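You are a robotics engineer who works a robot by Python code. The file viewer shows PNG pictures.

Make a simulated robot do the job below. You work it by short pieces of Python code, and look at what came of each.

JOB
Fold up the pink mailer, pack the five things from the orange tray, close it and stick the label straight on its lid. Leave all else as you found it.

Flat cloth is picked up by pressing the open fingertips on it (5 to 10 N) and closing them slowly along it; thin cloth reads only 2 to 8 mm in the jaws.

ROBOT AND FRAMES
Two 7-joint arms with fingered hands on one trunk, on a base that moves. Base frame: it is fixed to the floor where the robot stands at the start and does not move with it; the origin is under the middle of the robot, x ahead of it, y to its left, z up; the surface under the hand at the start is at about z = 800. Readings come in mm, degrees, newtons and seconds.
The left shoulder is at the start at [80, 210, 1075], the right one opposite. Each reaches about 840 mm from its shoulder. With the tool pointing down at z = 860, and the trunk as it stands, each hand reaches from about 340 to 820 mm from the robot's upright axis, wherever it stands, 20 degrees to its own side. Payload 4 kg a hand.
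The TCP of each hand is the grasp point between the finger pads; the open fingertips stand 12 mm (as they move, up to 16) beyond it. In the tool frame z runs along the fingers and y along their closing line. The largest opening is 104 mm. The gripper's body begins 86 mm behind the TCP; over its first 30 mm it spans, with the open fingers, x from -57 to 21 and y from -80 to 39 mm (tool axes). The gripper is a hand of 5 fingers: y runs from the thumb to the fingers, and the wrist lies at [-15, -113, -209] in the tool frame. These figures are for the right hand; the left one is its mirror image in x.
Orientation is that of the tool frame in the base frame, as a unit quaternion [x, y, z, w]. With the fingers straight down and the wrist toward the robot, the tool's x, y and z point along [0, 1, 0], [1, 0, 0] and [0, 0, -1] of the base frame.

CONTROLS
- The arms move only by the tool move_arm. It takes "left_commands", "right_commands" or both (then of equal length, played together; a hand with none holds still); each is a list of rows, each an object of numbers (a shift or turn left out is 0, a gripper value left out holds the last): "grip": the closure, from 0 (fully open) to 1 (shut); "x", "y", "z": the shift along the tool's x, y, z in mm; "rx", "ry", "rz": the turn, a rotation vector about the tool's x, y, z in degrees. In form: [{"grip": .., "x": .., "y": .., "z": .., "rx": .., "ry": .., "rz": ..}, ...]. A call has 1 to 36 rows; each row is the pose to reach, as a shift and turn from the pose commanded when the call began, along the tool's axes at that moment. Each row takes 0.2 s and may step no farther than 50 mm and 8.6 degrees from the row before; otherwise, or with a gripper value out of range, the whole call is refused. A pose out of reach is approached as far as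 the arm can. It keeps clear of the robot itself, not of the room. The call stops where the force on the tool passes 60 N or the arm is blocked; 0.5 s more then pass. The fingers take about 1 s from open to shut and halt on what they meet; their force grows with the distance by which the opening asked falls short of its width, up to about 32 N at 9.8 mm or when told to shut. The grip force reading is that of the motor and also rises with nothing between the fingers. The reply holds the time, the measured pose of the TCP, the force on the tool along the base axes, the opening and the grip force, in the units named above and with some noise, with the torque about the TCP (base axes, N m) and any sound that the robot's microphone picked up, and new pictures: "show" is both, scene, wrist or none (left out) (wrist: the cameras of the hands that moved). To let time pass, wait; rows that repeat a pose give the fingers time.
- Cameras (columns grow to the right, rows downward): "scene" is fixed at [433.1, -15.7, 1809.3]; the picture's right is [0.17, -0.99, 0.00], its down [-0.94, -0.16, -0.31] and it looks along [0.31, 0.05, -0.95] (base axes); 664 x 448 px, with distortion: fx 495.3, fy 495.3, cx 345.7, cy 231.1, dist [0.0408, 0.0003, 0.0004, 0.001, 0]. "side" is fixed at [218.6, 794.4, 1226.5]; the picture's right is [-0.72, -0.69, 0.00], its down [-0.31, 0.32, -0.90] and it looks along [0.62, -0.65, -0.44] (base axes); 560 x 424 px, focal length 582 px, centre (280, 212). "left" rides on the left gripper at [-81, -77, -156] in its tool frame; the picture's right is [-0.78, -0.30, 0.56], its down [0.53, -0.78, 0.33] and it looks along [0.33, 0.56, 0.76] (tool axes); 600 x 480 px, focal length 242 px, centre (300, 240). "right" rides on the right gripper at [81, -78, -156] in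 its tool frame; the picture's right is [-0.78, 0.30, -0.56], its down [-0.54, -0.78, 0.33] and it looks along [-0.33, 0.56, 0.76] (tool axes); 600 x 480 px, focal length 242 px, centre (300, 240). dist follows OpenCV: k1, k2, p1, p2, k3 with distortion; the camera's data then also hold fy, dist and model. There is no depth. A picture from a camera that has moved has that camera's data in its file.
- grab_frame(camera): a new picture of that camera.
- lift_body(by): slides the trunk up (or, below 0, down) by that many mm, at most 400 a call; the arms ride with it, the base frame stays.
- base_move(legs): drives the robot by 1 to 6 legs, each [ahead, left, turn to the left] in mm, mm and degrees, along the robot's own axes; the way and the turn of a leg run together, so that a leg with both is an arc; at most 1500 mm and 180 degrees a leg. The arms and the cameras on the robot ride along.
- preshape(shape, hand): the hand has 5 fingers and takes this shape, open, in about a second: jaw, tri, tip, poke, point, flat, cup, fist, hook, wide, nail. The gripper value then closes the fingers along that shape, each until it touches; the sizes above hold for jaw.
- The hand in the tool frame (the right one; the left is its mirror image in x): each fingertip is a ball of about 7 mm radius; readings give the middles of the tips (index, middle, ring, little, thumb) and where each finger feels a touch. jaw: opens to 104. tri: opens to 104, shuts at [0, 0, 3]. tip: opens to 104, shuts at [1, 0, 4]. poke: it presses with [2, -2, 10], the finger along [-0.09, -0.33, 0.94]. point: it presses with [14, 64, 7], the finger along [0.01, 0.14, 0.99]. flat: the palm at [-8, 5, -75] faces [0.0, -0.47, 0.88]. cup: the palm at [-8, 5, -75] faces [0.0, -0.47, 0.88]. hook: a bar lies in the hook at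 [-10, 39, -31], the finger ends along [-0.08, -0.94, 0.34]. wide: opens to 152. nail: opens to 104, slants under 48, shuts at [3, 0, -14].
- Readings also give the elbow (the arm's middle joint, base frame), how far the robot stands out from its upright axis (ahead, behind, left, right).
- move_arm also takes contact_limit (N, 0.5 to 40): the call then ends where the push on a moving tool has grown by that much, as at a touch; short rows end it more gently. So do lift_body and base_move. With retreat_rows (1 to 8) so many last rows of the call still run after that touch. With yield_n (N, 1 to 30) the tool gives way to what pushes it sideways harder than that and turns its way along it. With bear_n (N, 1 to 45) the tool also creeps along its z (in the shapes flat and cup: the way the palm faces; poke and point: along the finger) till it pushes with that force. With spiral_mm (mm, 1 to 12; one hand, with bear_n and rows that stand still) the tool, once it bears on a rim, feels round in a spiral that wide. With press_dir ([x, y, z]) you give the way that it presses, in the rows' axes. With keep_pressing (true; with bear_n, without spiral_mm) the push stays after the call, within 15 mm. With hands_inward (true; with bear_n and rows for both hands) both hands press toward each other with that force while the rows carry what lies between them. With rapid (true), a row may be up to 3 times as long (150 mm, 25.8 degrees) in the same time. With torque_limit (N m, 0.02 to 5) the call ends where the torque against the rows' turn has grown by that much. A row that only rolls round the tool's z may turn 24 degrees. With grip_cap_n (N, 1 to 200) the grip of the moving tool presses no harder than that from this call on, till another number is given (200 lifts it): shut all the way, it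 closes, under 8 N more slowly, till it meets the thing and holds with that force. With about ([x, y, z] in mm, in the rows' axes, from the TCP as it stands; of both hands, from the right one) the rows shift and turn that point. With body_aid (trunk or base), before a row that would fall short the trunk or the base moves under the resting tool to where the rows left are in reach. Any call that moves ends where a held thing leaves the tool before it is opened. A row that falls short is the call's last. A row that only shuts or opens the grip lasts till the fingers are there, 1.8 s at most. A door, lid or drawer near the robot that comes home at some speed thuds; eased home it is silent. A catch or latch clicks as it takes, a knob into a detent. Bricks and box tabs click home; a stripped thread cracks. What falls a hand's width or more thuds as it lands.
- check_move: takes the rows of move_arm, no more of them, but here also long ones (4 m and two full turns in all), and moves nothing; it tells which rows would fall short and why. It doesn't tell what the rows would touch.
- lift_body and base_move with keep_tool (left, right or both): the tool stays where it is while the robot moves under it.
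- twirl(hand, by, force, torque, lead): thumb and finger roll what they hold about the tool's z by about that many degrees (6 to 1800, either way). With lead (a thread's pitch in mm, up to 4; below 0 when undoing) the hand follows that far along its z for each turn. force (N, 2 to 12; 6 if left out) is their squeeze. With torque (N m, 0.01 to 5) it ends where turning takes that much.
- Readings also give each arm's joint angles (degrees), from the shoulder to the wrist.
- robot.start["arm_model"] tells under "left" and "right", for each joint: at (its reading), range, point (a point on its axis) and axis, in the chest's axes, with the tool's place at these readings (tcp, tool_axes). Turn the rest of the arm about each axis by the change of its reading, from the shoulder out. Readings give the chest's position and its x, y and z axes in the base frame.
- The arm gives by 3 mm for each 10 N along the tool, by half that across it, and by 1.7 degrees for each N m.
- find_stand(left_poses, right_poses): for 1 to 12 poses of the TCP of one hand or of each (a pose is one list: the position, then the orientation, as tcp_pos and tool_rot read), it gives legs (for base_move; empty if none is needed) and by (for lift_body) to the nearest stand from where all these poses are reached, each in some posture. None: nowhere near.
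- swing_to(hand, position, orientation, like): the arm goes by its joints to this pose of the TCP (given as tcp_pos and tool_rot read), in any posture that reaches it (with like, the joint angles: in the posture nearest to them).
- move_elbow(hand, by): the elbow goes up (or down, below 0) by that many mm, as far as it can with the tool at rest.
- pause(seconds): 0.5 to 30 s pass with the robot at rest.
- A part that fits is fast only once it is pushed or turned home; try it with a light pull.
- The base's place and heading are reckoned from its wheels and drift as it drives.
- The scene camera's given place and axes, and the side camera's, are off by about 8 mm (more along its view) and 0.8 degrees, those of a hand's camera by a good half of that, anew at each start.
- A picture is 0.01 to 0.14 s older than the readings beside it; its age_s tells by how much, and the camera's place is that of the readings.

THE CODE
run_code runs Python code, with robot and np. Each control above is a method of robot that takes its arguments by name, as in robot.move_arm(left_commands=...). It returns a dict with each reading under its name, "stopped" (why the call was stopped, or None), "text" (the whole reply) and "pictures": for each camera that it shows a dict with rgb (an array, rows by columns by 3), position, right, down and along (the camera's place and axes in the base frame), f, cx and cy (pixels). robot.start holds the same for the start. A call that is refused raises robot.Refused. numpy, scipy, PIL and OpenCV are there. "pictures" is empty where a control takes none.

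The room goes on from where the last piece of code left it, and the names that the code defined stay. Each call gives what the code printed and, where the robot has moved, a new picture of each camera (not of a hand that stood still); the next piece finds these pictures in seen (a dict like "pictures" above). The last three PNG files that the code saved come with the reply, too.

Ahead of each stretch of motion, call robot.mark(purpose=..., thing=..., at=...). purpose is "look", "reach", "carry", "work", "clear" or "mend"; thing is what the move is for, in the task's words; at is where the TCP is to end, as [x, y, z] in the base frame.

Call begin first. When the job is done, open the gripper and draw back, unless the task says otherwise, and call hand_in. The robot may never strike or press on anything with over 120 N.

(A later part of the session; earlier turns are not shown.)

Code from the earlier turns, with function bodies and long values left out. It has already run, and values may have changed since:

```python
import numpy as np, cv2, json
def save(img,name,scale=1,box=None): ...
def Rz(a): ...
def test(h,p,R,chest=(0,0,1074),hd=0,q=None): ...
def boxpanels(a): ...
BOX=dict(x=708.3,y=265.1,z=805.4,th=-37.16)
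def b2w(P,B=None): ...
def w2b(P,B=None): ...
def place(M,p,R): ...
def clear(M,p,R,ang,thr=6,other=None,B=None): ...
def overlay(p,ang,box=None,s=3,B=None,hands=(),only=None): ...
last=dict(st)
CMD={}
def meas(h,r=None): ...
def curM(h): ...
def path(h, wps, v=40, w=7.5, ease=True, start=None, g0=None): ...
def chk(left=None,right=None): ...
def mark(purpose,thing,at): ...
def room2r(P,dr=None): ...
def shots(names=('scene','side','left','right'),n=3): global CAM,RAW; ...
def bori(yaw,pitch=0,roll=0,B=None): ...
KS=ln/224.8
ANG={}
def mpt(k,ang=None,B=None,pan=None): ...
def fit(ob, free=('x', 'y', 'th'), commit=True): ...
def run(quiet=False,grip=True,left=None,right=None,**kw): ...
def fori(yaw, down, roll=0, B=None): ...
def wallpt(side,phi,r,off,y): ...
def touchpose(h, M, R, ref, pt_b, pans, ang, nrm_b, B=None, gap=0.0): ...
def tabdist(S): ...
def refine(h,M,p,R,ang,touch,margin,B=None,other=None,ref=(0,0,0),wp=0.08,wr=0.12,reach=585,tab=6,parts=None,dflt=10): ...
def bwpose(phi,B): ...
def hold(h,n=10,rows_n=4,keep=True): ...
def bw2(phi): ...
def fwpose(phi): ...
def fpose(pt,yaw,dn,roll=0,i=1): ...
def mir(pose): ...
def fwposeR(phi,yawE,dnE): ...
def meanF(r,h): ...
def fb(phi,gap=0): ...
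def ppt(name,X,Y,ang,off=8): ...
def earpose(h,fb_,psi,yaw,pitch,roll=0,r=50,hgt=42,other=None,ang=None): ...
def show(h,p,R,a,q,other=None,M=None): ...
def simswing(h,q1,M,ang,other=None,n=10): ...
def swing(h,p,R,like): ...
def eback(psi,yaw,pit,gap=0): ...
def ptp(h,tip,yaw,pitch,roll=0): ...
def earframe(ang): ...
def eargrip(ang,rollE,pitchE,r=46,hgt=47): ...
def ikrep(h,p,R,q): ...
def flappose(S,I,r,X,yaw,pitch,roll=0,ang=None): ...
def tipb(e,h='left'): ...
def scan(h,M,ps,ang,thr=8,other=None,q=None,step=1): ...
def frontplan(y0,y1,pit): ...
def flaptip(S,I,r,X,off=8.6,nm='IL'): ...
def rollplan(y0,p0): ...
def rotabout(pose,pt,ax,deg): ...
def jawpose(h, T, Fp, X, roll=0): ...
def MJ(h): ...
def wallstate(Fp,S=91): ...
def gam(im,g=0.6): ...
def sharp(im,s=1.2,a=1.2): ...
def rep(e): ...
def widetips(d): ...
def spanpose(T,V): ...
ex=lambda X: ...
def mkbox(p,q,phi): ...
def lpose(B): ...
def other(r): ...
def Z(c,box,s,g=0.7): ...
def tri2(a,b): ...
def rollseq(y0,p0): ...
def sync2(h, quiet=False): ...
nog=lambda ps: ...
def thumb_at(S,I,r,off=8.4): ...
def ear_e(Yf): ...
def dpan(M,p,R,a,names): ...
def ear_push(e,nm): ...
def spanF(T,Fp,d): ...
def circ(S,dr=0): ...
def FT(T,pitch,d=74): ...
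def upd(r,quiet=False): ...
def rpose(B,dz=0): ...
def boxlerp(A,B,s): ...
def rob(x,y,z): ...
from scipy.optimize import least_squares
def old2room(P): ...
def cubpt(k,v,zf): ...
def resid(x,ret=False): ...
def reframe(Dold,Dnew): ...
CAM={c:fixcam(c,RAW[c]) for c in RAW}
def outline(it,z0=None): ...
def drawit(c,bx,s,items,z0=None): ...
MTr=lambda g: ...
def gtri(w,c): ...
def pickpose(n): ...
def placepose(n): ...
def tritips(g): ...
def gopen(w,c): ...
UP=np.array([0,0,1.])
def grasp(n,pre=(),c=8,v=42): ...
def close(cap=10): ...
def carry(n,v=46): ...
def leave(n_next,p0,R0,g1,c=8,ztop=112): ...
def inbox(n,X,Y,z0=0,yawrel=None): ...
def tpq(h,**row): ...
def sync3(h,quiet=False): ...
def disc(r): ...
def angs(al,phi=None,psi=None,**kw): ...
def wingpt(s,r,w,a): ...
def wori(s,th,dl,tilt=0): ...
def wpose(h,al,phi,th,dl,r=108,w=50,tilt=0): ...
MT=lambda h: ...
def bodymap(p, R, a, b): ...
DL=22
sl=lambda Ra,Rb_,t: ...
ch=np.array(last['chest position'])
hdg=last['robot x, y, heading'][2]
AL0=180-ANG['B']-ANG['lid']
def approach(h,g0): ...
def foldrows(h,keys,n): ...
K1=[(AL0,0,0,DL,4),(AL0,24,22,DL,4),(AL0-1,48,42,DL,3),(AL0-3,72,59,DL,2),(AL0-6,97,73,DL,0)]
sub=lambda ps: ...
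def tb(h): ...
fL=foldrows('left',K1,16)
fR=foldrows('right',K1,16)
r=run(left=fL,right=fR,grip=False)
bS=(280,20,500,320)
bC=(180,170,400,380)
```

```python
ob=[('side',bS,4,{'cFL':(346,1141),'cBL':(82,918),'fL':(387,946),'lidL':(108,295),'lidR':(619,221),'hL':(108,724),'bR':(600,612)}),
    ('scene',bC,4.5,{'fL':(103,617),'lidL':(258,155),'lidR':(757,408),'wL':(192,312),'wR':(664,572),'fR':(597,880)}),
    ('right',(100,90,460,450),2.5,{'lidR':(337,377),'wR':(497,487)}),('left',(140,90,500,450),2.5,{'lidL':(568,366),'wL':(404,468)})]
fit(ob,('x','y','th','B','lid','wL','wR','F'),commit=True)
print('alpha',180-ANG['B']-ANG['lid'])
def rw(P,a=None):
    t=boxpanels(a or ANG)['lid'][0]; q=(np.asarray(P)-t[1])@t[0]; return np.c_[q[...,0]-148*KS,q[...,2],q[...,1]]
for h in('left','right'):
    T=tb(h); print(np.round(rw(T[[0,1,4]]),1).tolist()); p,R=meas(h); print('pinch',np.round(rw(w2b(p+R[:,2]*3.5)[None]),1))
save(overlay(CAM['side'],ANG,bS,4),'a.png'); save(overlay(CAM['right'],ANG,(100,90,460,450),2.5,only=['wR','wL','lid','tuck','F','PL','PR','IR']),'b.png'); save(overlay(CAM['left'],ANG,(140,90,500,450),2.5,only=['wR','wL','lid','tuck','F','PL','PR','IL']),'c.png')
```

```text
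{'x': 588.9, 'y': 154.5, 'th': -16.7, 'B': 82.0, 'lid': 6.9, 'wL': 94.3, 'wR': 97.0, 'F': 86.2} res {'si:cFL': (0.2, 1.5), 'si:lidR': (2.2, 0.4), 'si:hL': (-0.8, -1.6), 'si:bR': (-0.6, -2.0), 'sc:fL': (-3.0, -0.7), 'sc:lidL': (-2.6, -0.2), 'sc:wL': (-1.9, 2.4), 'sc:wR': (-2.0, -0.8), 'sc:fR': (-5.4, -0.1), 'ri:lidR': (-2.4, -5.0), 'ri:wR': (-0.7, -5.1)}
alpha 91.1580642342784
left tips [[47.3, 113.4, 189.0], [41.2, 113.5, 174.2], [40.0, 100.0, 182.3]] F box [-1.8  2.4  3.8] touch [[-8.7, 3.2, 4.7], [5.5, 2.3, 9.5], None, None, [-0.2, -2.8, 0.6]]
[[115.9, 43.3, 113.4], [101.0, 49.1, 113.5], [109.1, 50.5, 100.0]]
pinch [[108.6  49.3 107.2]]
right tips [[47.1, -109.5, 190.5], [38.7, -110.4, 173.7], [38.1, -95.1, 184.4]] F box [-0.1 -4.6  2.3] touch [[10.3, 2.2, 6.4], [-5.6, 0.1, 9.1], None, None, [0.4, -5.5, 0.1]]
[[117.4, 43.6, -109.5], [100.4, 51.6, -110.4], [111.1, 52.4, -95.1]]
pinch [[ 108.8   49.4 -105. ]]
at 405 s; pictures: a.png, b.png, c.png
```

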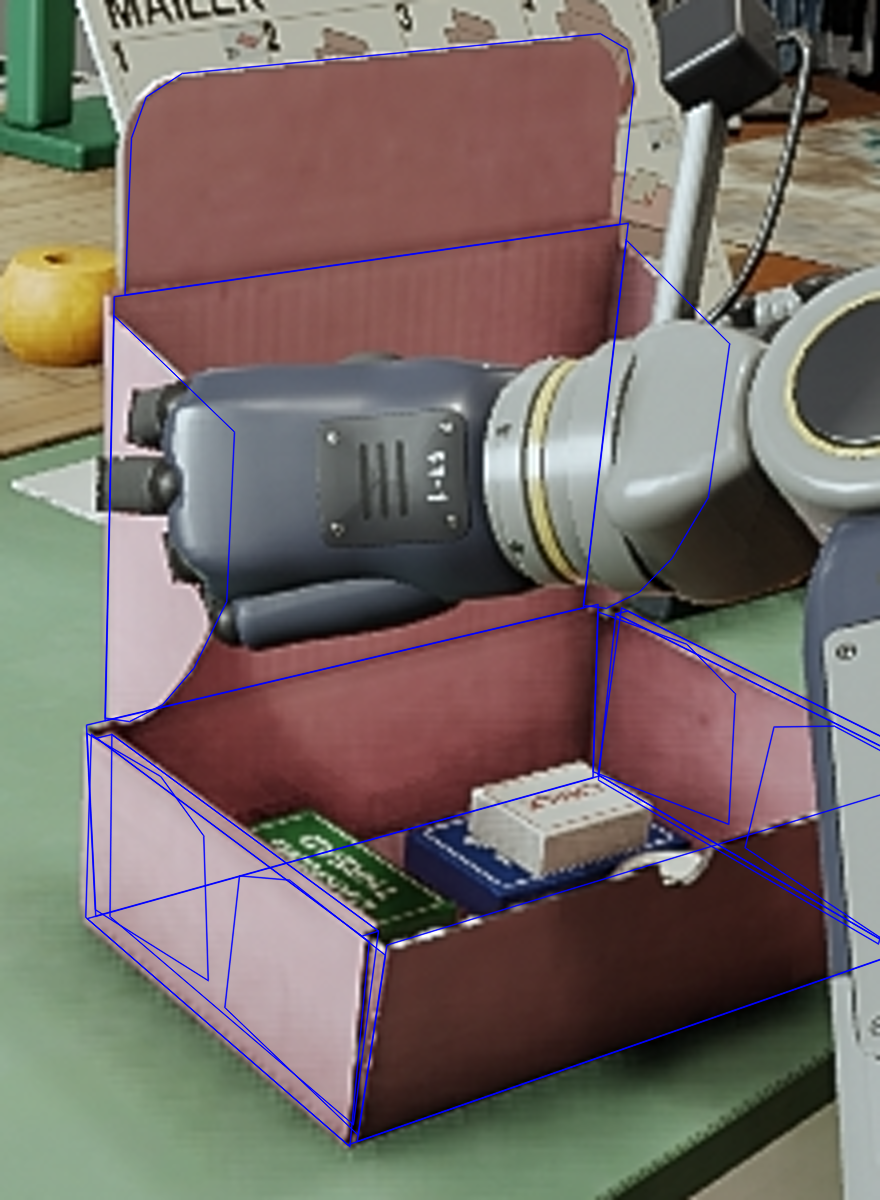

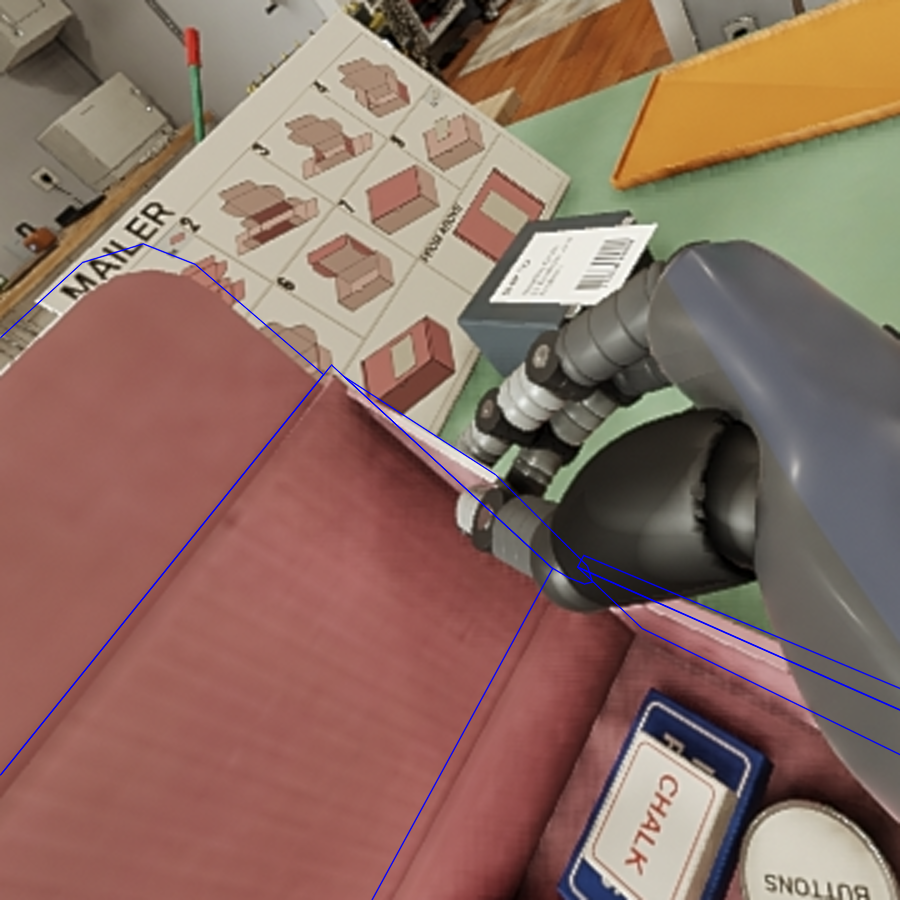

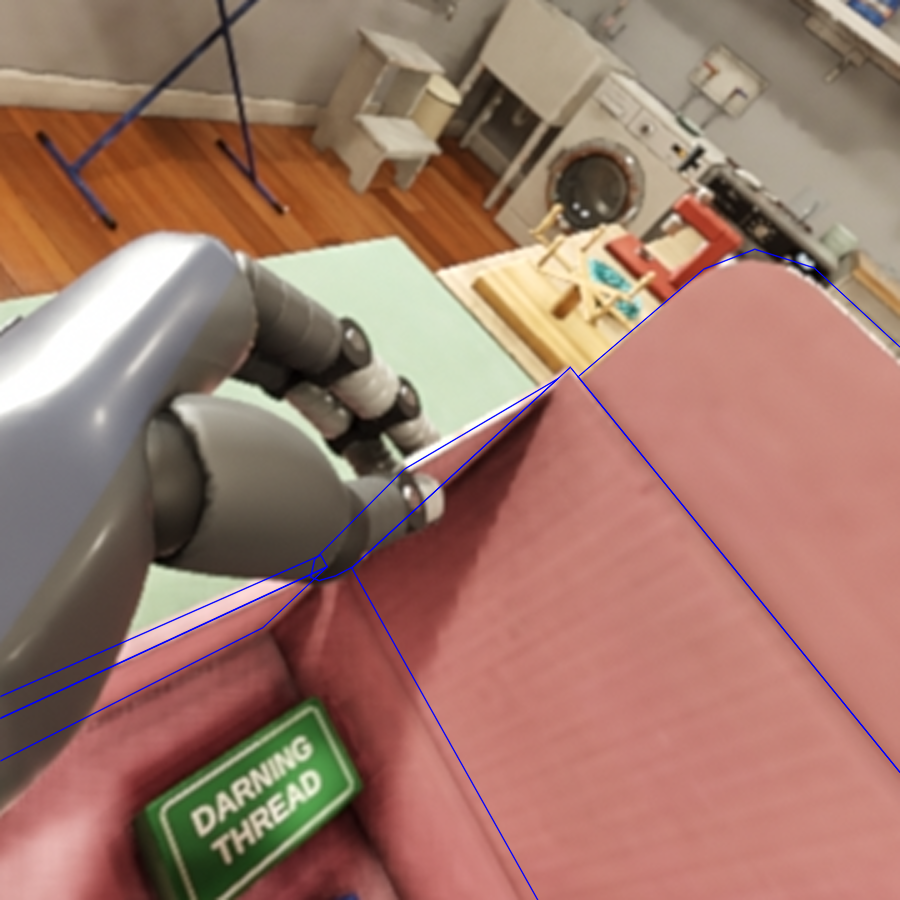

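```python
def wpose2(h,al,phi,th,dl,B,r=110,w=50):
    s=1 if h=='left' else -1; R=wori(s,th,dl,0); a=dict(ANG); a.update(B=B,lid=180-B-al,wL=phi,wR=phi); return b2w(wingpt(s,r,w,a))-R[:,2]*3.5,R
for h in('left','right'): print(h,np.round(w2b(CMD[h][0]),1),np.round(w2b(wpose2(h,91.2,97,73,DL,82)[0]),1))
K2=np.array([(91.2,97,73,DL,82),(78,97,73,DL,85),(65,96,73,DL,86),(52,92,73,DL,86)],float)
def rows2(h,K,n):
    ts=np.linspace(0,len(K)-1,n+1)[1:]
    return [(*wpose2(h,*[np.interp(t,np.arange(len(K)),K[:,j]) for j in range(5)]),None) for t in ts]
fL=rows2('left',K2,15); fR=rows2('right',K2,15); chk(left=fL,right=fR)
mark('work','lid of the mailer',fR[-1][0])
r=run(left=fL,right=fR,grip=False,contact_limit=7); other(r)
tb('left'); tb('right')
ANG.update(B=86,lid=180-86-52,wL=92,wR=92)
shots()
save(overlay(CAM['right'],ANG,(100,90,460,450),2.5,only=['wR','wL','lid','tuck','F','PL','PR']),'a.png'); save(overlay(CAM['left'],ANG,(140,90,500,450),2.5,only=['wR','wL','lid','tuck','F','PL','PR']),'b.png')
save(overlay(CAM['side'],ANG,bS,4),'c.png')
```

```text
left [ 38.9 106.3 181.8] [ 37.8 105.1 184.6]
right [  38.8 -103.8  181.8] [  37.8 -105.1  184.6]
check: every row is in reach
left fingertips at the last pose, as now bent (base frame): [[604.0, 269.0, 938.0], [598.0, 271.0, 923.0], [534.0, 302.0, 933.0], [525.0, 307.0, 924.0], [593.0, 258.0, 932.0]]
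right fingertips at the last pose, as now bent (base frame): [[539.0, 52.0, 940.0], [531.0, 53.0, 923.0], [462.0, 61.0, 934.0], [453.0, 63.0, 925.0], [535.0, 67.0, 933.0]]
t 408.6 stopped: None
  left box [-28.8 110.6 133.4] w [593.0, 268.8, 935.9] F [-0.8, 2.9, 3.0] gap 0.0 gf 6.9 elb [217.2, 484.3, 826.1]
  right box [ -27.8 -111.8  134.2] w [530.2, 55.4, 936.7] F [-0.6, -2.1, 2.6] gap 0.0 gf 6.6 elb [104.5, 60.9, 832.0]
  > left_touch: [[-8.2, 2.8, 5.0], [6.8, 0.8, 7.0], -, -, [0.8, -2.1, 0.9]]
  > right_touch: [[10.0, 1.3, 5.5], [-8.0, -1.0, 5.0], -, -, [0.5, -3.7, 0.5]]
  > left joints allow a turn about the tool's z of: [70.0, -220.0]
  > right joints allow a turn about the tool's z of: [160.0, -60.0]
[]
left tips [[-21.2, 115.8, 139.9], [-25.6, 116.0, 124.5], [-27.6, 102.8, 130.6]] F box [-1.6  2.5  3. ] touch [[-8.2, 2.8, 5.0], [6.8, 0.8, 7.0], None, None, [0.8, -2.1, 0.9]]
right tips [[-18.7, -115.4, 141.4], [-25.6, -115.9, 124.0], [-27.6, -101.1, 134.3]] F box [ 0.  -2.2  2.6] touch [[10.0, 1.3, 5.5], [-8.0, -1.0, 5.0], None, None, [0.5, -3.7, 0.5]]
at 409 s; pictures: scene, right, left, side, a.png, b.png, c.png
```

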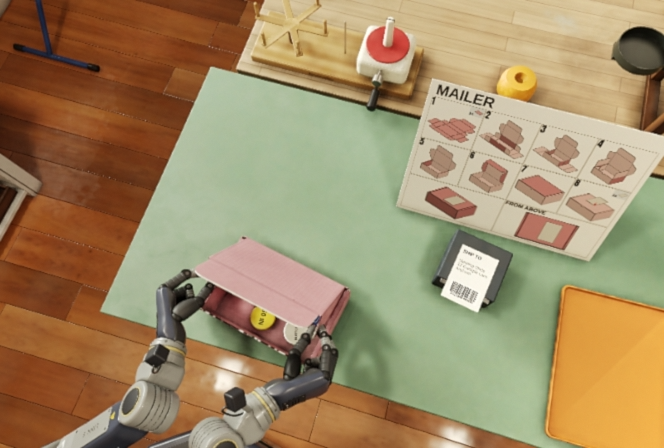

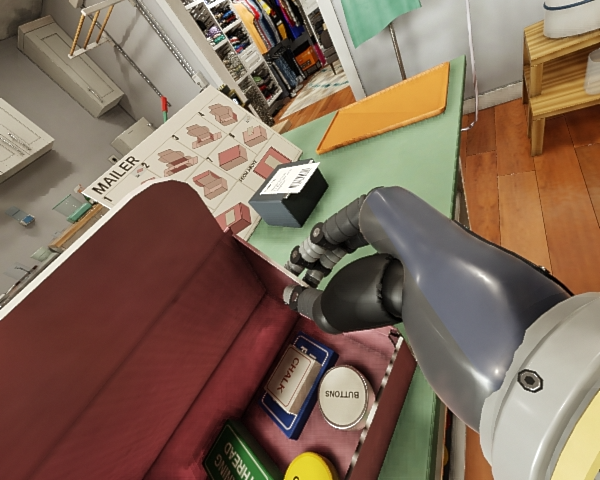

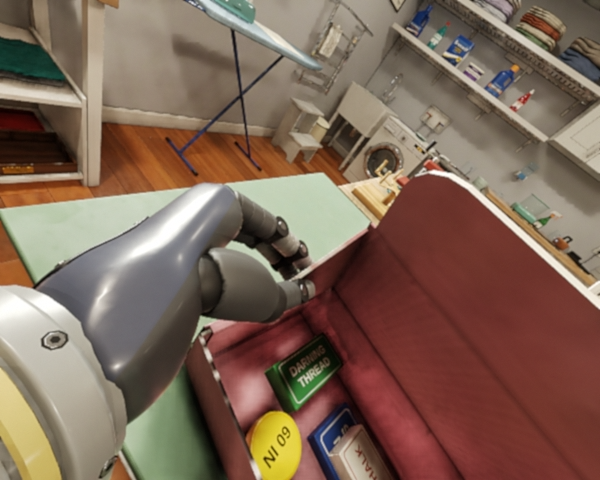

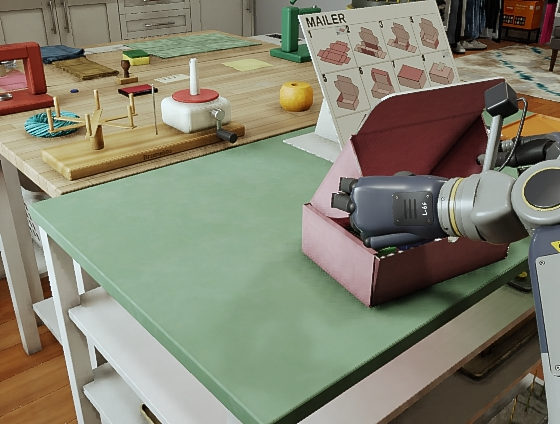

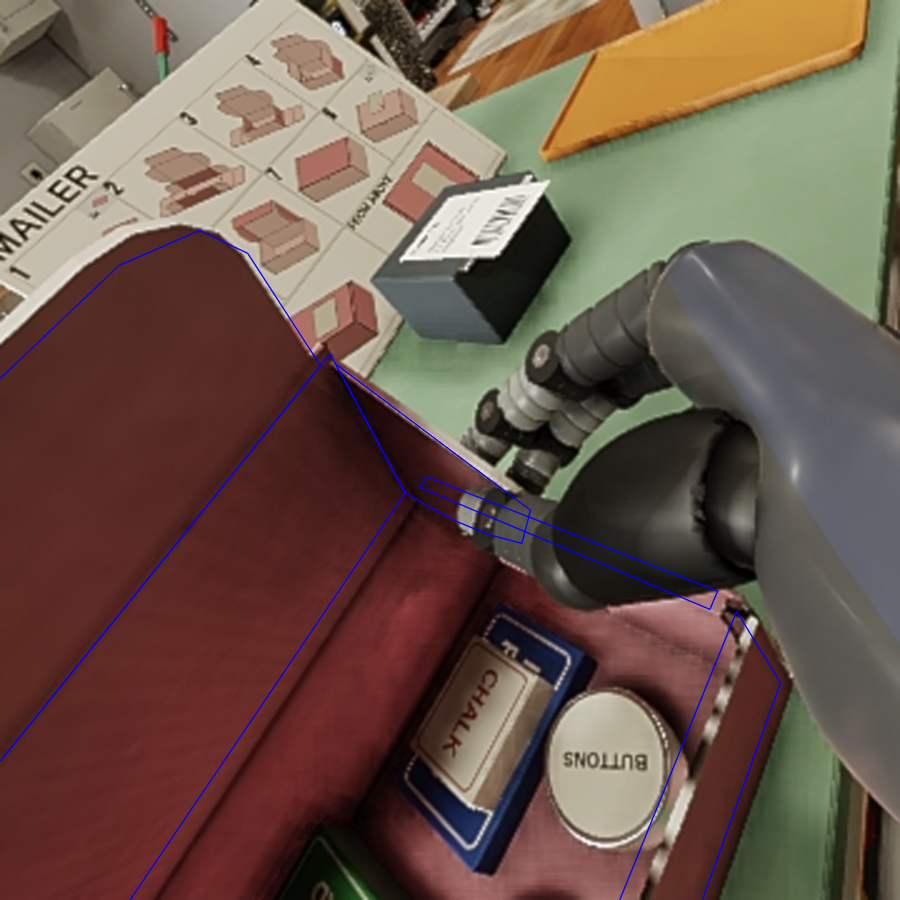

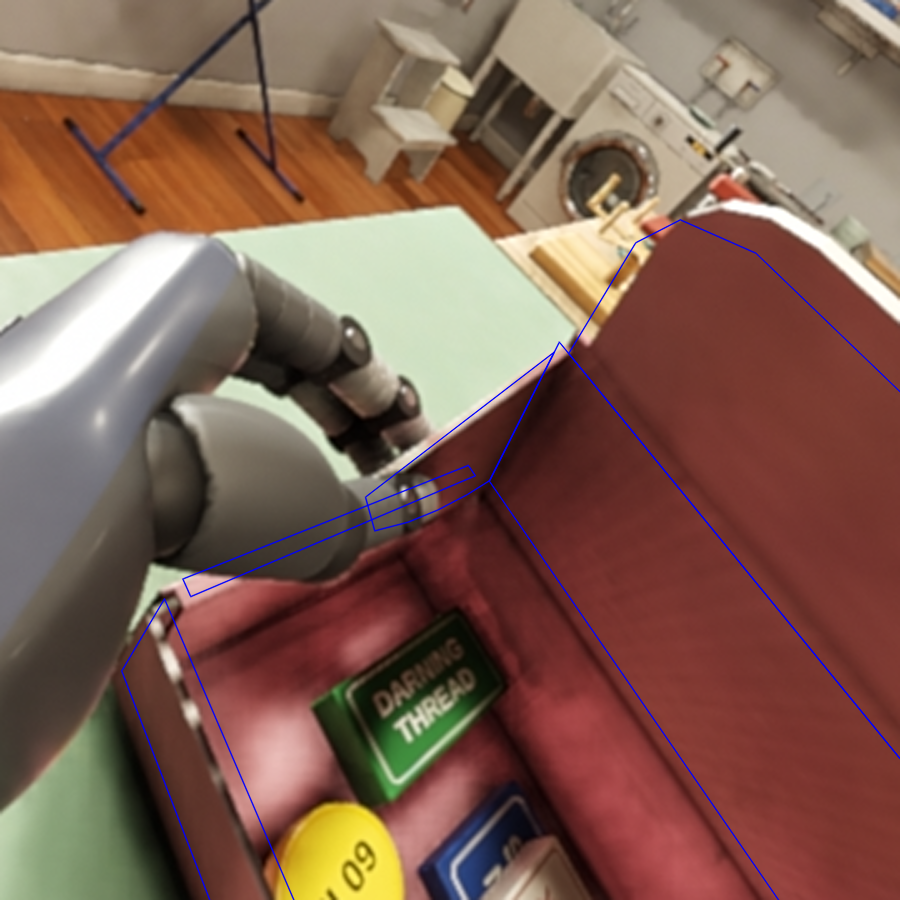

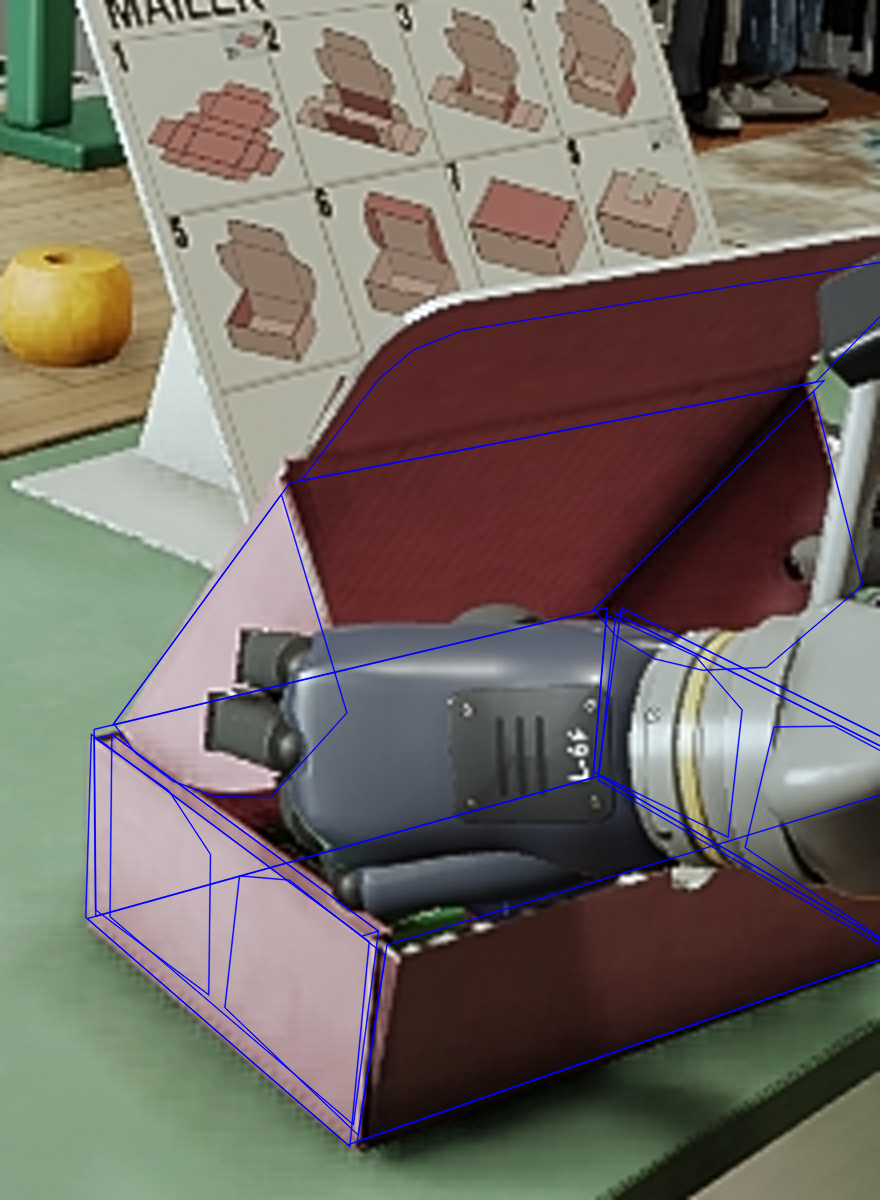

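```python
bS2=(290,70,520,320); bC2=(180,220,370,370)
save(Z('side',bS2,4.5,0.6),'a.png'); save(Z('scene',bC2,5,0.8),'b.png'); save(np.hstack([Z('right',(220,200,420,400),3,0.5),Z('left',(180,200,380,400),3,0.5)]),'c.png')
```

```text
at 409 s; pictures: a.png, b.png, c.png
```

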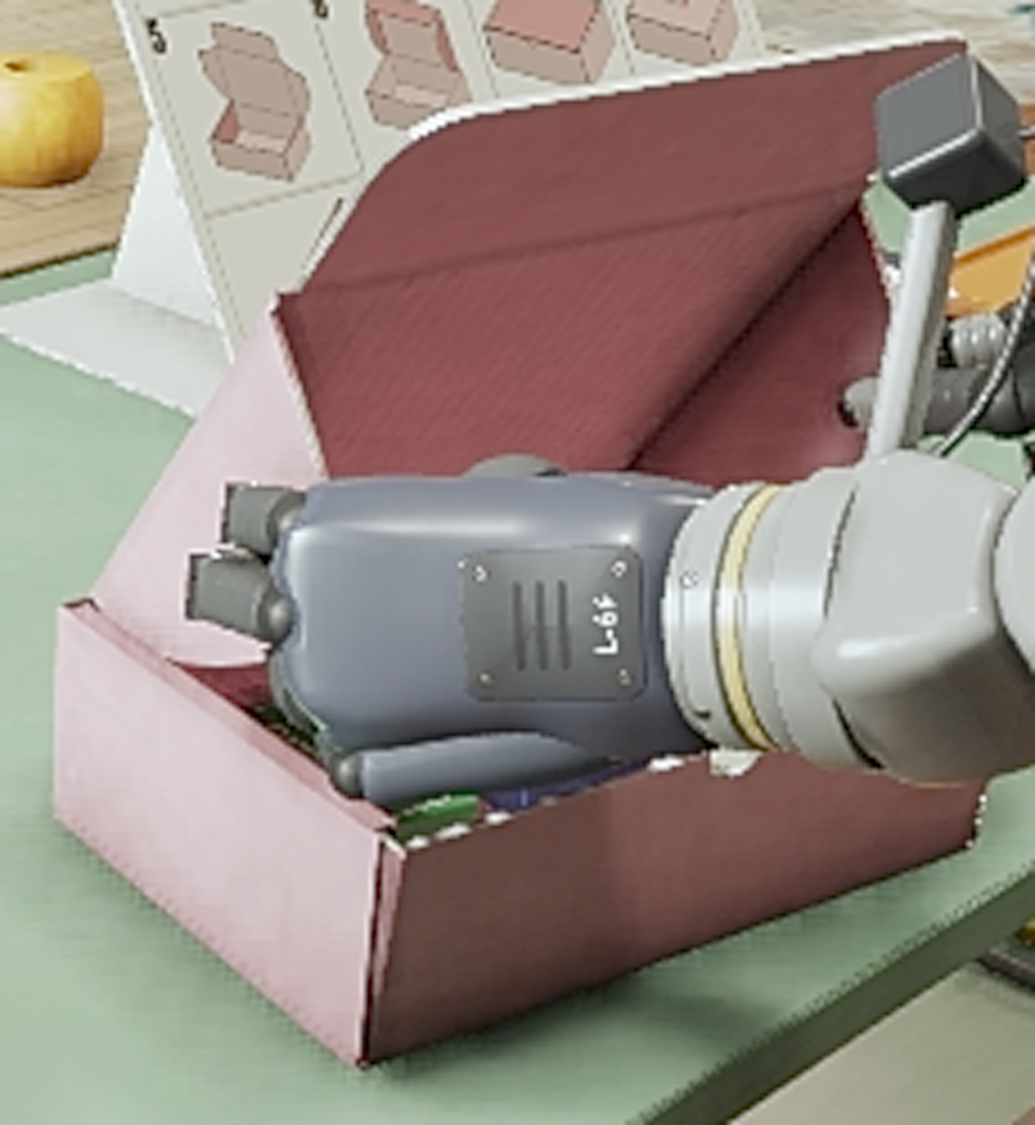

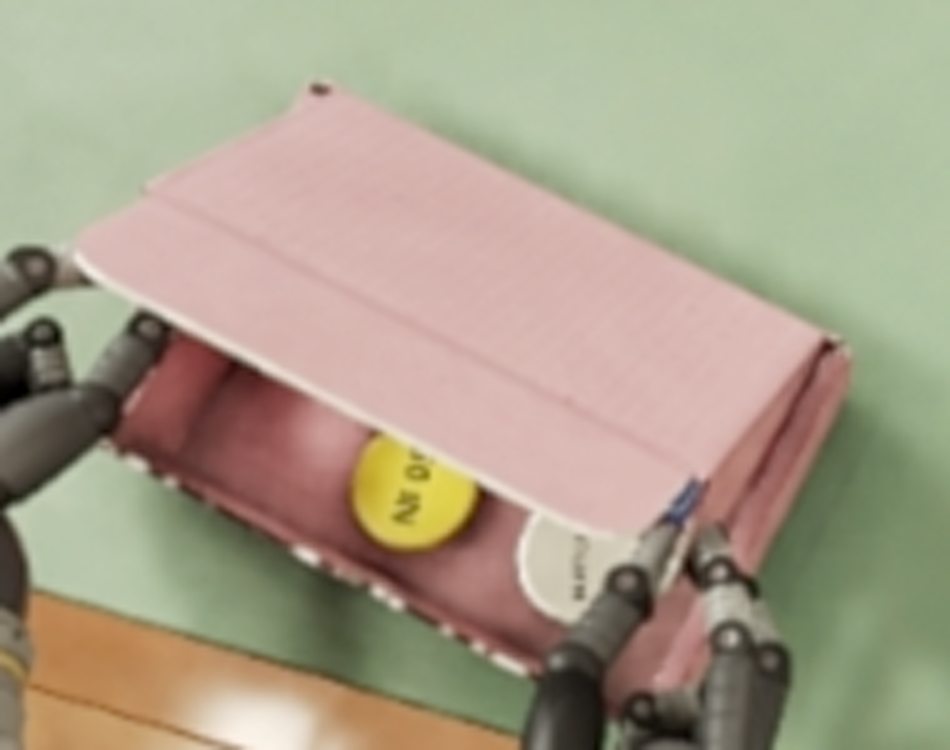

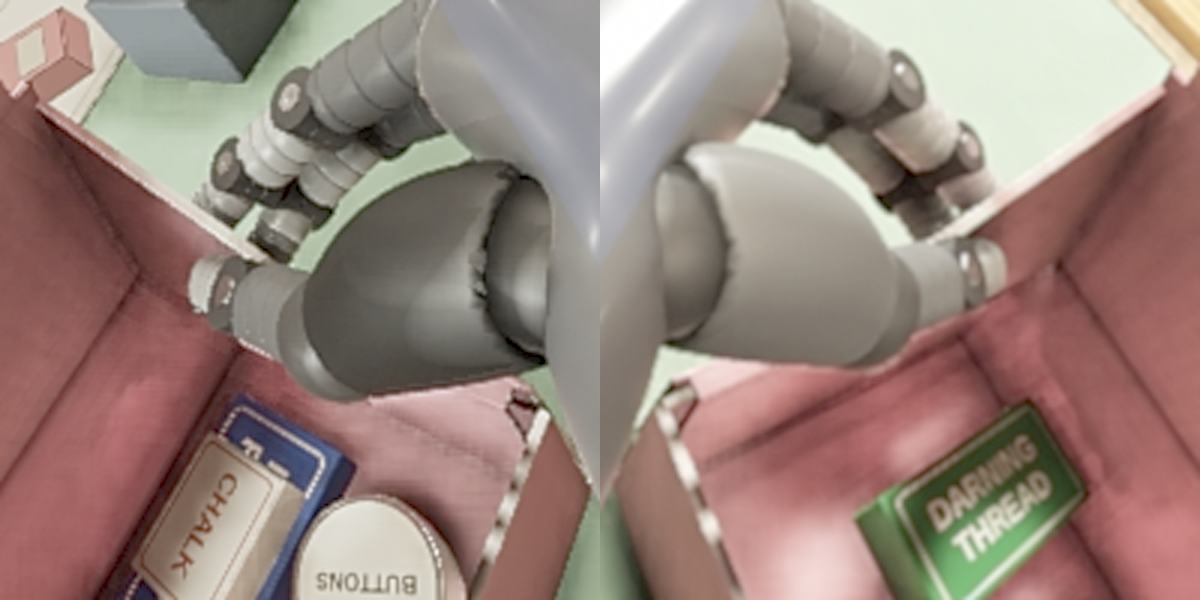

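```python
ANG['tuck']=0
ob=[('side',bS2,4.5,{'cFL':(360,1062),'cBL':(57,815),'fL':(404,850),'lidL':(275,302),'hL':(95,597),'cFR':(972,845),'lidR':(868,182)}),
    ('scene',bC2,5,{'lidL':(146,190),'lidR':(706,482),'hR':(822,338),'fL':(105,441)}),
    ('right',(220,200,420,400),3,{'lidR':(33,88),'hR':(138,268),'fR':(543,412)}),('left',(180,200,380,400),3,{'lidL':(571,82),'hL':(458,262),'fL':(64,408)})]
fit(ob,('x','y','th','B','lid','F'),commit=True); print('alpha',180-ANG['B']-ANG['lid'])
fit(ob[:2],('x','y','th','B','lid','F'),commit=False); fit(ob[2:],('x','y','th','lid','F'),commit=False)
for h in('left','right'):
    T=tb(h); print(np.round(rw(T[[0,1,4]]),1).tolist())
save(overlay(CAM['side'],ANG,bS2,4.5),'a.png'); save(overlay(CAM['scene'],ANG,bC2,5,only=['wR','wL','lid','tuck','F','PL','PR']),'b.png')
print(last['left_joint angles'],last['right_joint angles'])
```

```text
{'x': 587.5, 'y': 152.9, 'th': -16.6, 'B': 88.4, 'lid': 37.2, 'F': 83.5} res {'si:cBL': (-0.5, -1.7), 'si:lidL': (2.4, -0.1), 'si:cFR': (1.9, 0.1), 'si:lidR': (3.9, 1.4), 'sc:lidR': (-0.6, 1.5), 'ri:lidR': (-2.2, -4.2), 'ri:hR': (-1.7, -3.1), 'ri:fR': (0.1, -3.2), 'le:lidL': (-0.4, -2.3), 'le:hL': (2.1, -3.2), 'le:fL': (-0.5, -1.5)}
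alpha 54.36263260633457
{'x': 587.6, 'y': 153.7, 'th': -15.9, 'B': 88.4, 'lid': 36.4, 'F': 85.7} res {'si:fL': (0.2, -1.9), 'si:lidL': (1.7, -1.1), 'si:lidR': (1.9, -0.1)}
{'x': 584.2, 'y': 153.6, 'th': -16.6, 'lid': 37.1, 'F': 86.0} res {'ri:lidR': (0.2, -4.3), 'ri:hR': (0.2, -2.6), 'ri:fR': (0.4, -3.4), 'le:lidL': (-2.0, -1.9), 'le:hL': (0.7, -2.3)}
left tips [[-20.2, 117.8, 139.9], [-24.6, 118.0, 124.5], [-26.6, 104.8, 130.6]] F box [-1.6  2.6  3. ] touch [[-8.2, 2.8, 5.0], [6.8, 0.8, 7.0], None, None, [0.8, -2.1, 0.9]]
[[112.9, 42.5, 117.8], [102.9, 55.0, 118.0], [109.0, 53.1, 104.8]]
right tips [[-18.0, -113.5, 141.4], [-24.9, -113.9, 124.0], [-26.9, -99.1, 134.3]] F box [ 0.  -2.2  2.6] touch [[10.0, 1.3, 5.5], [-8.0, -1.0, 5.0], None, None, [0.5, -3.7, 0.5]]
[[112.8, 39.8, -113.5], [102.7, 55.6, -113.9], [112.2, 51.2, -99.1]]
[-14.0, 13.5, -20.1, 108.4, -52.5, -73.8, 126.3] [7.7, 16.1, -43.9, 109.0, -49.1, -77.4, 129.6]
at 409 s; pictures: a.png, b.png
```

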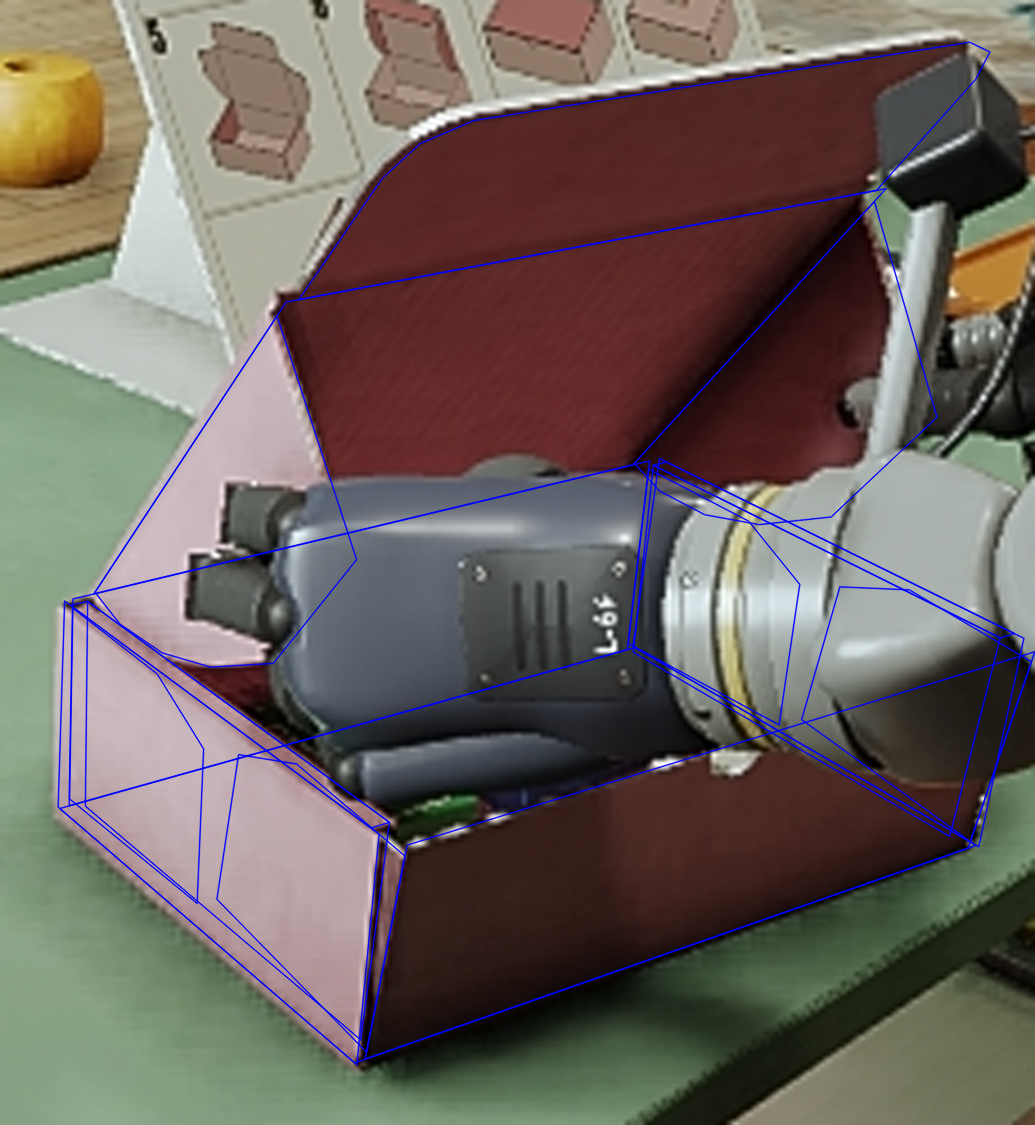

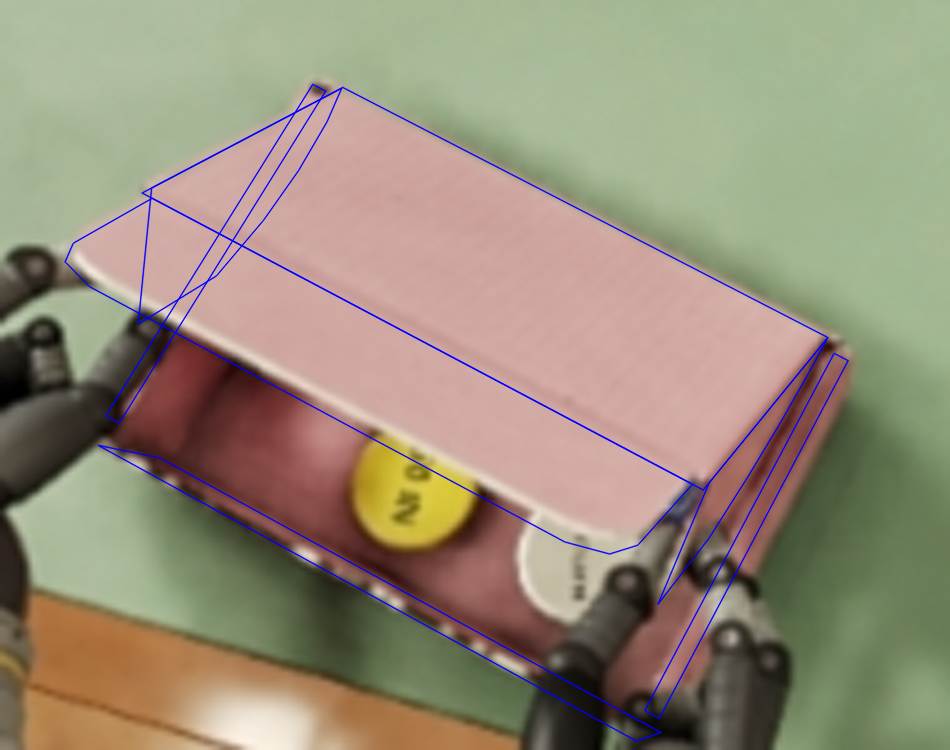

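```python
ANG.update(F=85,wL=90,wR=90); AL1=55.0; ANG['lid']=180-ANG['B']-AL1
def tuckpt(al,psi,w,Y,off=9.5,B=None):
    a=angs(al,90,psi); return ppt('tuck',296+w/KS,Y/KS,a,off)[0]
def lidpt(al,r,Y,off=9.5): return ppt('lid',148+r/KS,Y/KS,angs(al,90),off)[0]
def cpose(T,tilt,g,dl,th=0):
    R=wori(-1,th,dl,tilt); return b2w(T)-R@tritips(g)[4],R,g
def corner(T,Fp,dl,th=0):
    def res(x):
        p,R,g=cpose(T,x[0],x[1],dl,th); m=w2b(p+R@tritips(g)[1]); return (m-Fp)[[0,2]]
    s=least_squares(res,[0,0.1],x_scale=[30,0.5]); return s.x
YT=-62
for dl in (50,62,75):
    print('dl',dl); q=np.array([35,60,-50,70,70,-70,10.])
    for al,psi,w,r_ in [(55,0,58,None),(55,35,55,None),(54,72,52,85),(42,88,52,85),(30,101,52,85),(23,103,50,85)]:
        T=tuckpt(al,psi,w,YT)
        if r_: tl,g=corner(T,lidpt(al,r_,YT),dl)
        else: tl,g=12,0.1
        p,R,g=cpose(T,tl,g,dl); q,e,ea,P=test('right',p,R,ch,hdg,q)
        print('  ',al,psi,np.round(T),round(tl),round(g,2),np.round(q).astype(int).tolist(),e,ea,clear(MTr(g),p,R,angs(al,90,psi),7,other=place(curM('left'),*meas('left')) if al>50 else None))
for psi in (60,66,72,78): print(psi,dpan(curM('left'),*meas('left'),angs(54,90,psi),['tuck']))
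```

```text
dl 50
   55 0 [-32. -62. 250.] 12 0.1 [30, 78, -53, 74, 76, -78, 53] 0.0 0.0 tuck-th3:0
   55 35 [-55. -62. 224.] 12 0.1 [36, 77, -60, 82, 78, -74, 56] 0.0 0.0 tuck-th3:0
   54 72 [-61. -62. 188.] 18 0.12 [36, 75, -65, 80, 81, -73, 56] 0.0 0.0 lid-rf2:-8 tuck-rf3:-1 wR-rf3:-6
   42 88 [-75. -62. 143.] -1 0.2 [46, 62, -70, 98, 62, -58, 56] 0.0 0.0 lid-rf2:-8 tuck-th3:0 wR-rf3:-7
   30 101 [-77. -62. 102.] -18 0.28 [55, 45, -77, 106, 43, -44, 45] 0.0 0.0 lid-rf2:-8 tuck-th3:0 wR-rf3:-7
   23 103 [-77. -62.  84.] -25 0.3 [60, 34, -78, 107, 40, -38, 33] 0.0 0.0 F-th3:6 lid-rf2:-8 tuck-th3:0 wR-rf3:-7
dl 62
   55 0 [-32. -62. 250.] 12 0.1 [27, 86, -58, 71, 75, -83, 51] 0.0 0.0 tuck-th3:0
   55 35 [-55. -62. 224.] 12 0.1 [32, 85, -64, 79, 77, -79, 55] 0.0 0.0 tuck-th3:0
   54 72 [-61. -62. 188.] 19 0.12 [32, 83, -69, 76, 81, -78, 55] 0.0 0.0 lid-rf2:-7 tuck-rf3:-3 wR-lf2:-1
   42 88 [-75. -62. 143.] 0 0.2 [42, 73, -75, 98, 60, -64, 62] 0.0 0.0 lid-rf2:-8 tuck-rf3:-5 wR-lf2:-3
   30 101 [-77. -62. 102.] -17 0.28 [50, 56, -81, 109, 31, -53, 62] 0.0 0.0 lid-rf2:-8 tuck-rf3:-4 wR-rf3:-4
   23 103 [-77. -62.  84.] -24 0.3 [54, 44, -83, 111, 20, -48, 55] 0.0 0.0 F-th3:6 lid-rf2:-9 tuck-rf3:-3 wR-rf3:-4
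dl 75
   55 0 [-32. -62. 250.] 12 0.1 [21, 92, -63, 66, 73, -88, 48] 0.0 0.0 tuck-th3:0
   55 35 [-55. -62. 224.] 12 0.1 [26, 92, -69, 75, 76, -84, 53] 0.0 0.0 tuck-th3:0
   54 72 [-61. -62. 188.] 20 0.12 [25, 90, -74, 71, 81, -84, 52] 0.0 0.0 lid-rf2:-1 tuck-rf2:0 wR-lf2:7
   42 88 [-75. -62. 143.] 1 0.2 [35, 82, -78, 95, 59, -72, 65] 0.0 0.0 lid-rf2:-6 tuck-rf3:-1 wR-lf2:2
   30 101 [-77. -62. 102.] -16 0.27 [41, 68, -85, 109, 27, -66, 72] 0.0 0.0 lid-rf2:-9 tuck-rf3:-3 wR-lf2:-1
   23 103 [-77. -62.  84.] -23 0.3 [44, 56, -86, 112, 12, -64, 69] 0.0 0.0 F-th3:6 lid-rf2:-7 tuck-rf3:-1 wR-lf2:0
60 [(np.float64(17.626569310888744), np.str_('th1'))]
66 [(np.float64(12.713960117138953), np.str_('th1'))]
72 [(np.float64(8.399523479330327), np.str_('th1'))]
78 [(np.float64(5.287940257763864), np.str_('th1'))]
at 409 s; pictures: none, as the robot has not moved
```

```python
for YT,dl in ((-80,48),(-84,45),(-80,40)):
    print(YT,dl); q=np.array([35,60,-50,70,70,-70,10.])
    for al,psi,w,r_ in [(54,72,52,82),(42,88,52,82),(30,101,52,82),(23,103,50,82)]:
        T=tuckpt(al,psi,w,YT); tl,g=corner(T,lidpt(al,r_,YT),dl)
        p,R,g=cpose(T,tl,g,dl); q,e,ea,P=test('right',p,R,ch,hdg,q)
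        print('  ',al,psi,np.round(T),round(tl),round(g,2),np.round(q).astype(int).tolist(),e,ea,clear(MTr(g),p,R,angs(al,90,psi),14))
    for tl in (-15,-5):
        p,R,g=cpose([-88,YT,86],tl,0.33,dl); print('   end',np.round(w2b(p+tritips(g)[:2]@R.T)).tolist(),clear(MTr(g),p,R,angs(0,90,88),14))
```

```text
-80 48
   54 72 [-61. -80. 188.] 19 0.09 [36, 70, -58, 79, 77, -78, 53] 0.0 0.0 lid-mf3:1 tuck-th3:0 wR-rf2:3
   42 88 [-75. -80. 143.] 0 0.18 [47, 57, -64, 97, 63, -62, 49] 0.0 0.0 lid-mf3:1 tuck-th3:0 wR-rf2:3
   30 101 [-77. -80. 102.] -17 0.26 [56, 39, -69, 105, 50, -48, 34] 0.0 0.0 lid-mf3:1 tuck-th3:0 wR-rf2:3
   23 103 [-77. -80.  84.] -24 0.28 [59, 28, -69, 105, 49, -44, 20] 0.0 0.0 F-th3:6 lid-mf3:1 tuck-th3:0 wR-rf2:3
   end [[-8.0, -73.0, 113.0], [-5.0, -86.0, 100.0]] F-th3:5 lid-th3:13 tuck-th3:13
   end [[-4.0, -73.0, 99.0], [-3.0, -86.0, 86.0]] F-th3:5 lid-mf3:4 tuck-th3:13
-84 45
   54 72 [-61. -84. 188.] 19 0.09 [38, 67, -56, 80, 77, -77, 53] 0.0 0.0 lid-mf3:1 tuck-th3:0 wR-rf2:7
   42 88 [-75. -84. 143.] 0 0.18 [48, 54, -62, 96, 65, -62, 46] 0.0 0.0 lid-mf3:1 tuck-th3:0 wR-rf2:7
   30 101 [-77. -84. 102.] -17 0.26 [56, 36, -66, 103, 55, -48, 28] 0.0 0.0 lid-mf3:1 tuck-th3:0 wR-rf2:7
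   23 103 [-77. -84.  84.] -24 0.28 [58, 25, -64, 104, 56, -45, 13] 0.0 0.0 F-th3:6 lid-mf3:1 tuck-th3:0 wR-rf2:7
   end [[-8.0, -78.0, 113.0], [-4.0, -89.0, 100.0]] F-th3:5 lid-th3:13 tuck-th3:13
   end [[-4.0, -78.0, 99.0], [-3.0, -89.0, 85.0]] F-th3:5 lid-mf3:4 tuck-th3:13
-80 40
   54 72 [-61. -80. 188.] 19 0.09 [38, 63, -54, 81, 77, -75, 53] 0.0 0.0 lid-mf3:1 tuck-th3:0 wR-rf1:3
   42 88 [-75. -80. 143.] 0 0.18 [48, 49, -59, 96, 66, -61, 43] 0.0 0.0 lid-mf3:1 tuck-th3:0 wR-rf1:3
   30 101 [-77. -80. 102.] -18 0.26 [55, 32, -62, 101, 61, -48, 21] 0.0 0.0 lid-mf3:1 tuck-th3:0 wR-rf1:3
   23 103 [-77. -80.  84.] -24 0.28 [56, 22, -59, 101, 64, -45, 5] 0.0 0.0 F-th3:6 lid-mf3:1 tuck-th3:0 wR-rf1:4
   end [[-8.0, -74.0, 114.0], [-4.0, -85.0, 100.0]] F-th3:5 lid-th3:13 tuck-th3:13
   end [[-4.0, -74.0, 99.0], [-3.0, -85.0, 85.0]] F-th3:5 lid-mf3:3 tuck-th3:13 SR-rf1:13 PR-rf1:12
at 409 s; pictures: none, as the robot has not moved
```

```python
YT=-86; DT=47; RF=82
sync3('right'); sync3('left')
p0,R0=CMD['right']; gw=0.84
Tend=tuckpt(54,72,52,YT); tl1,g1=corner(Tend,lidpt(54,RF,YT,off=11),DT); print(tl1,g1)
pA,RA,_=cpose(tuckpt(55,0,58,YT,off=12),tl1-4,g1,DT)
nA=Rz(BOX['th'])@ppt('tuck',350,0,angs(55,90,0))[1]
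Wr=[(p0-R0[:,2]*30+UP*8,R0,gw,18),(b2w([-62,-160,175]),sl(R0,RA,0.25),0.7),(b2w([-15,-190,240]),sl(R0,RA,0.7),0.3),(pA-RA[:,2]*42+nA*10,RA,g1,36),(pA+nA*3,RA,g1,22)]
psA=path('right',Wr,v=42,g0=gw); print(len(psA))
T1=[]
for psi in np.linspace(0,72,10):
    s=psi/72; T1.append(cpose(tuckpt(55-s,psi,58-6*s,YT),tl1-4*(1-s),g1,DT))
oth=place(curM('left'),*meas('left'))
chk(right=psA+T1); q=scan('right',MTr,psA,angs(55,90,0),thr=10,other=oth,step=3)
q=scan('right',MTr,T1,lambda i:angs(55-i/9,90,8*i),thr=6,other=oth,q=q,step=3)
```

```text
right cmd-meas [ 1.6  2.  -3.8] deg 0.74 cmd-record [ 0.2 -0.1  0.4] 0.01
left cmd-meas [ 1.  -2.1 -3.8] deg 0.74 cmd-record [-0.4 -0.4 -0.4] 0.01
18.41420392762999 0.08693177558035693
16
check: every row is in reach
right fingertips at the last pose, as now bent (base frame): [[564.0, 79.0, 976.0], [556.0, 67.0, 964.0], [543.0, 10.0, 1004.0], [536.0, -1.0, 1001.0], [546.0, 77.0, 976.0]]
0 [-33, -110, 135] [-1, 14, -33, 110, -50, -76, 126]  wR-ff3:3
1 [-47, -114, 145] [-8, 11, -26, 114, -51, -76, 123]  wR-th3:8
3 [-58, -141, 164] [-6, 9, -13, 124, -30, -71, 98]  
6 [-44, -171, 199] [9, 26, -3, 122, 12, -87, 64]  
9 [-16, -190, 239] [46, 57, -39, 100, 56, -85, 64]  
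12 [34, -124, 270] [37, 84, -55, 69, 87, -78, 49]  
15 [26, -88, 240] [35, 81, -59, 71, 86, -75, 51]  tuck-th3:6
0 [22, -88, 237] [36, 81, -59, 73, 86, -74, 51]  tuck-th3:0
1 [15, -88, 232] [37, 80, -60, 75, 86, -74, 52]  tuck-th3:0
2 [9, -88, 226] [38, 80, -61, 76, 86, -74, 53]  tuck-th3:0
3 [3, -88, 219] [39, 79, -62, 78, 86, -74, 54]  tuck-th3:0
4 [-1, -88, 212] [39, 78, -62, 79, 86, -73, 54]  tuck-th3:0
5 [-5, -88, 204] [40, 77, -63, 80, 86, -73, 54]  tuck-th3:0
6 [-7, -88, 196] [40, 77, -64, 80, 86, -72, 54]  tuck-th3:0
7 [-9, -88, 188] [41, 76, -65, 80, 85, -72, 54]  tuck-th3:0
8 [-9, -88, 180] [41, 75, -65, 80, 85, -72, 54]  tuck-th3:0
9 [-8, -88, 172] [41, 74, -66, 80, 85, -71, 53]  lid-mf3:2 tuck-th3:0
at 409 s; pictures: scene, side
```

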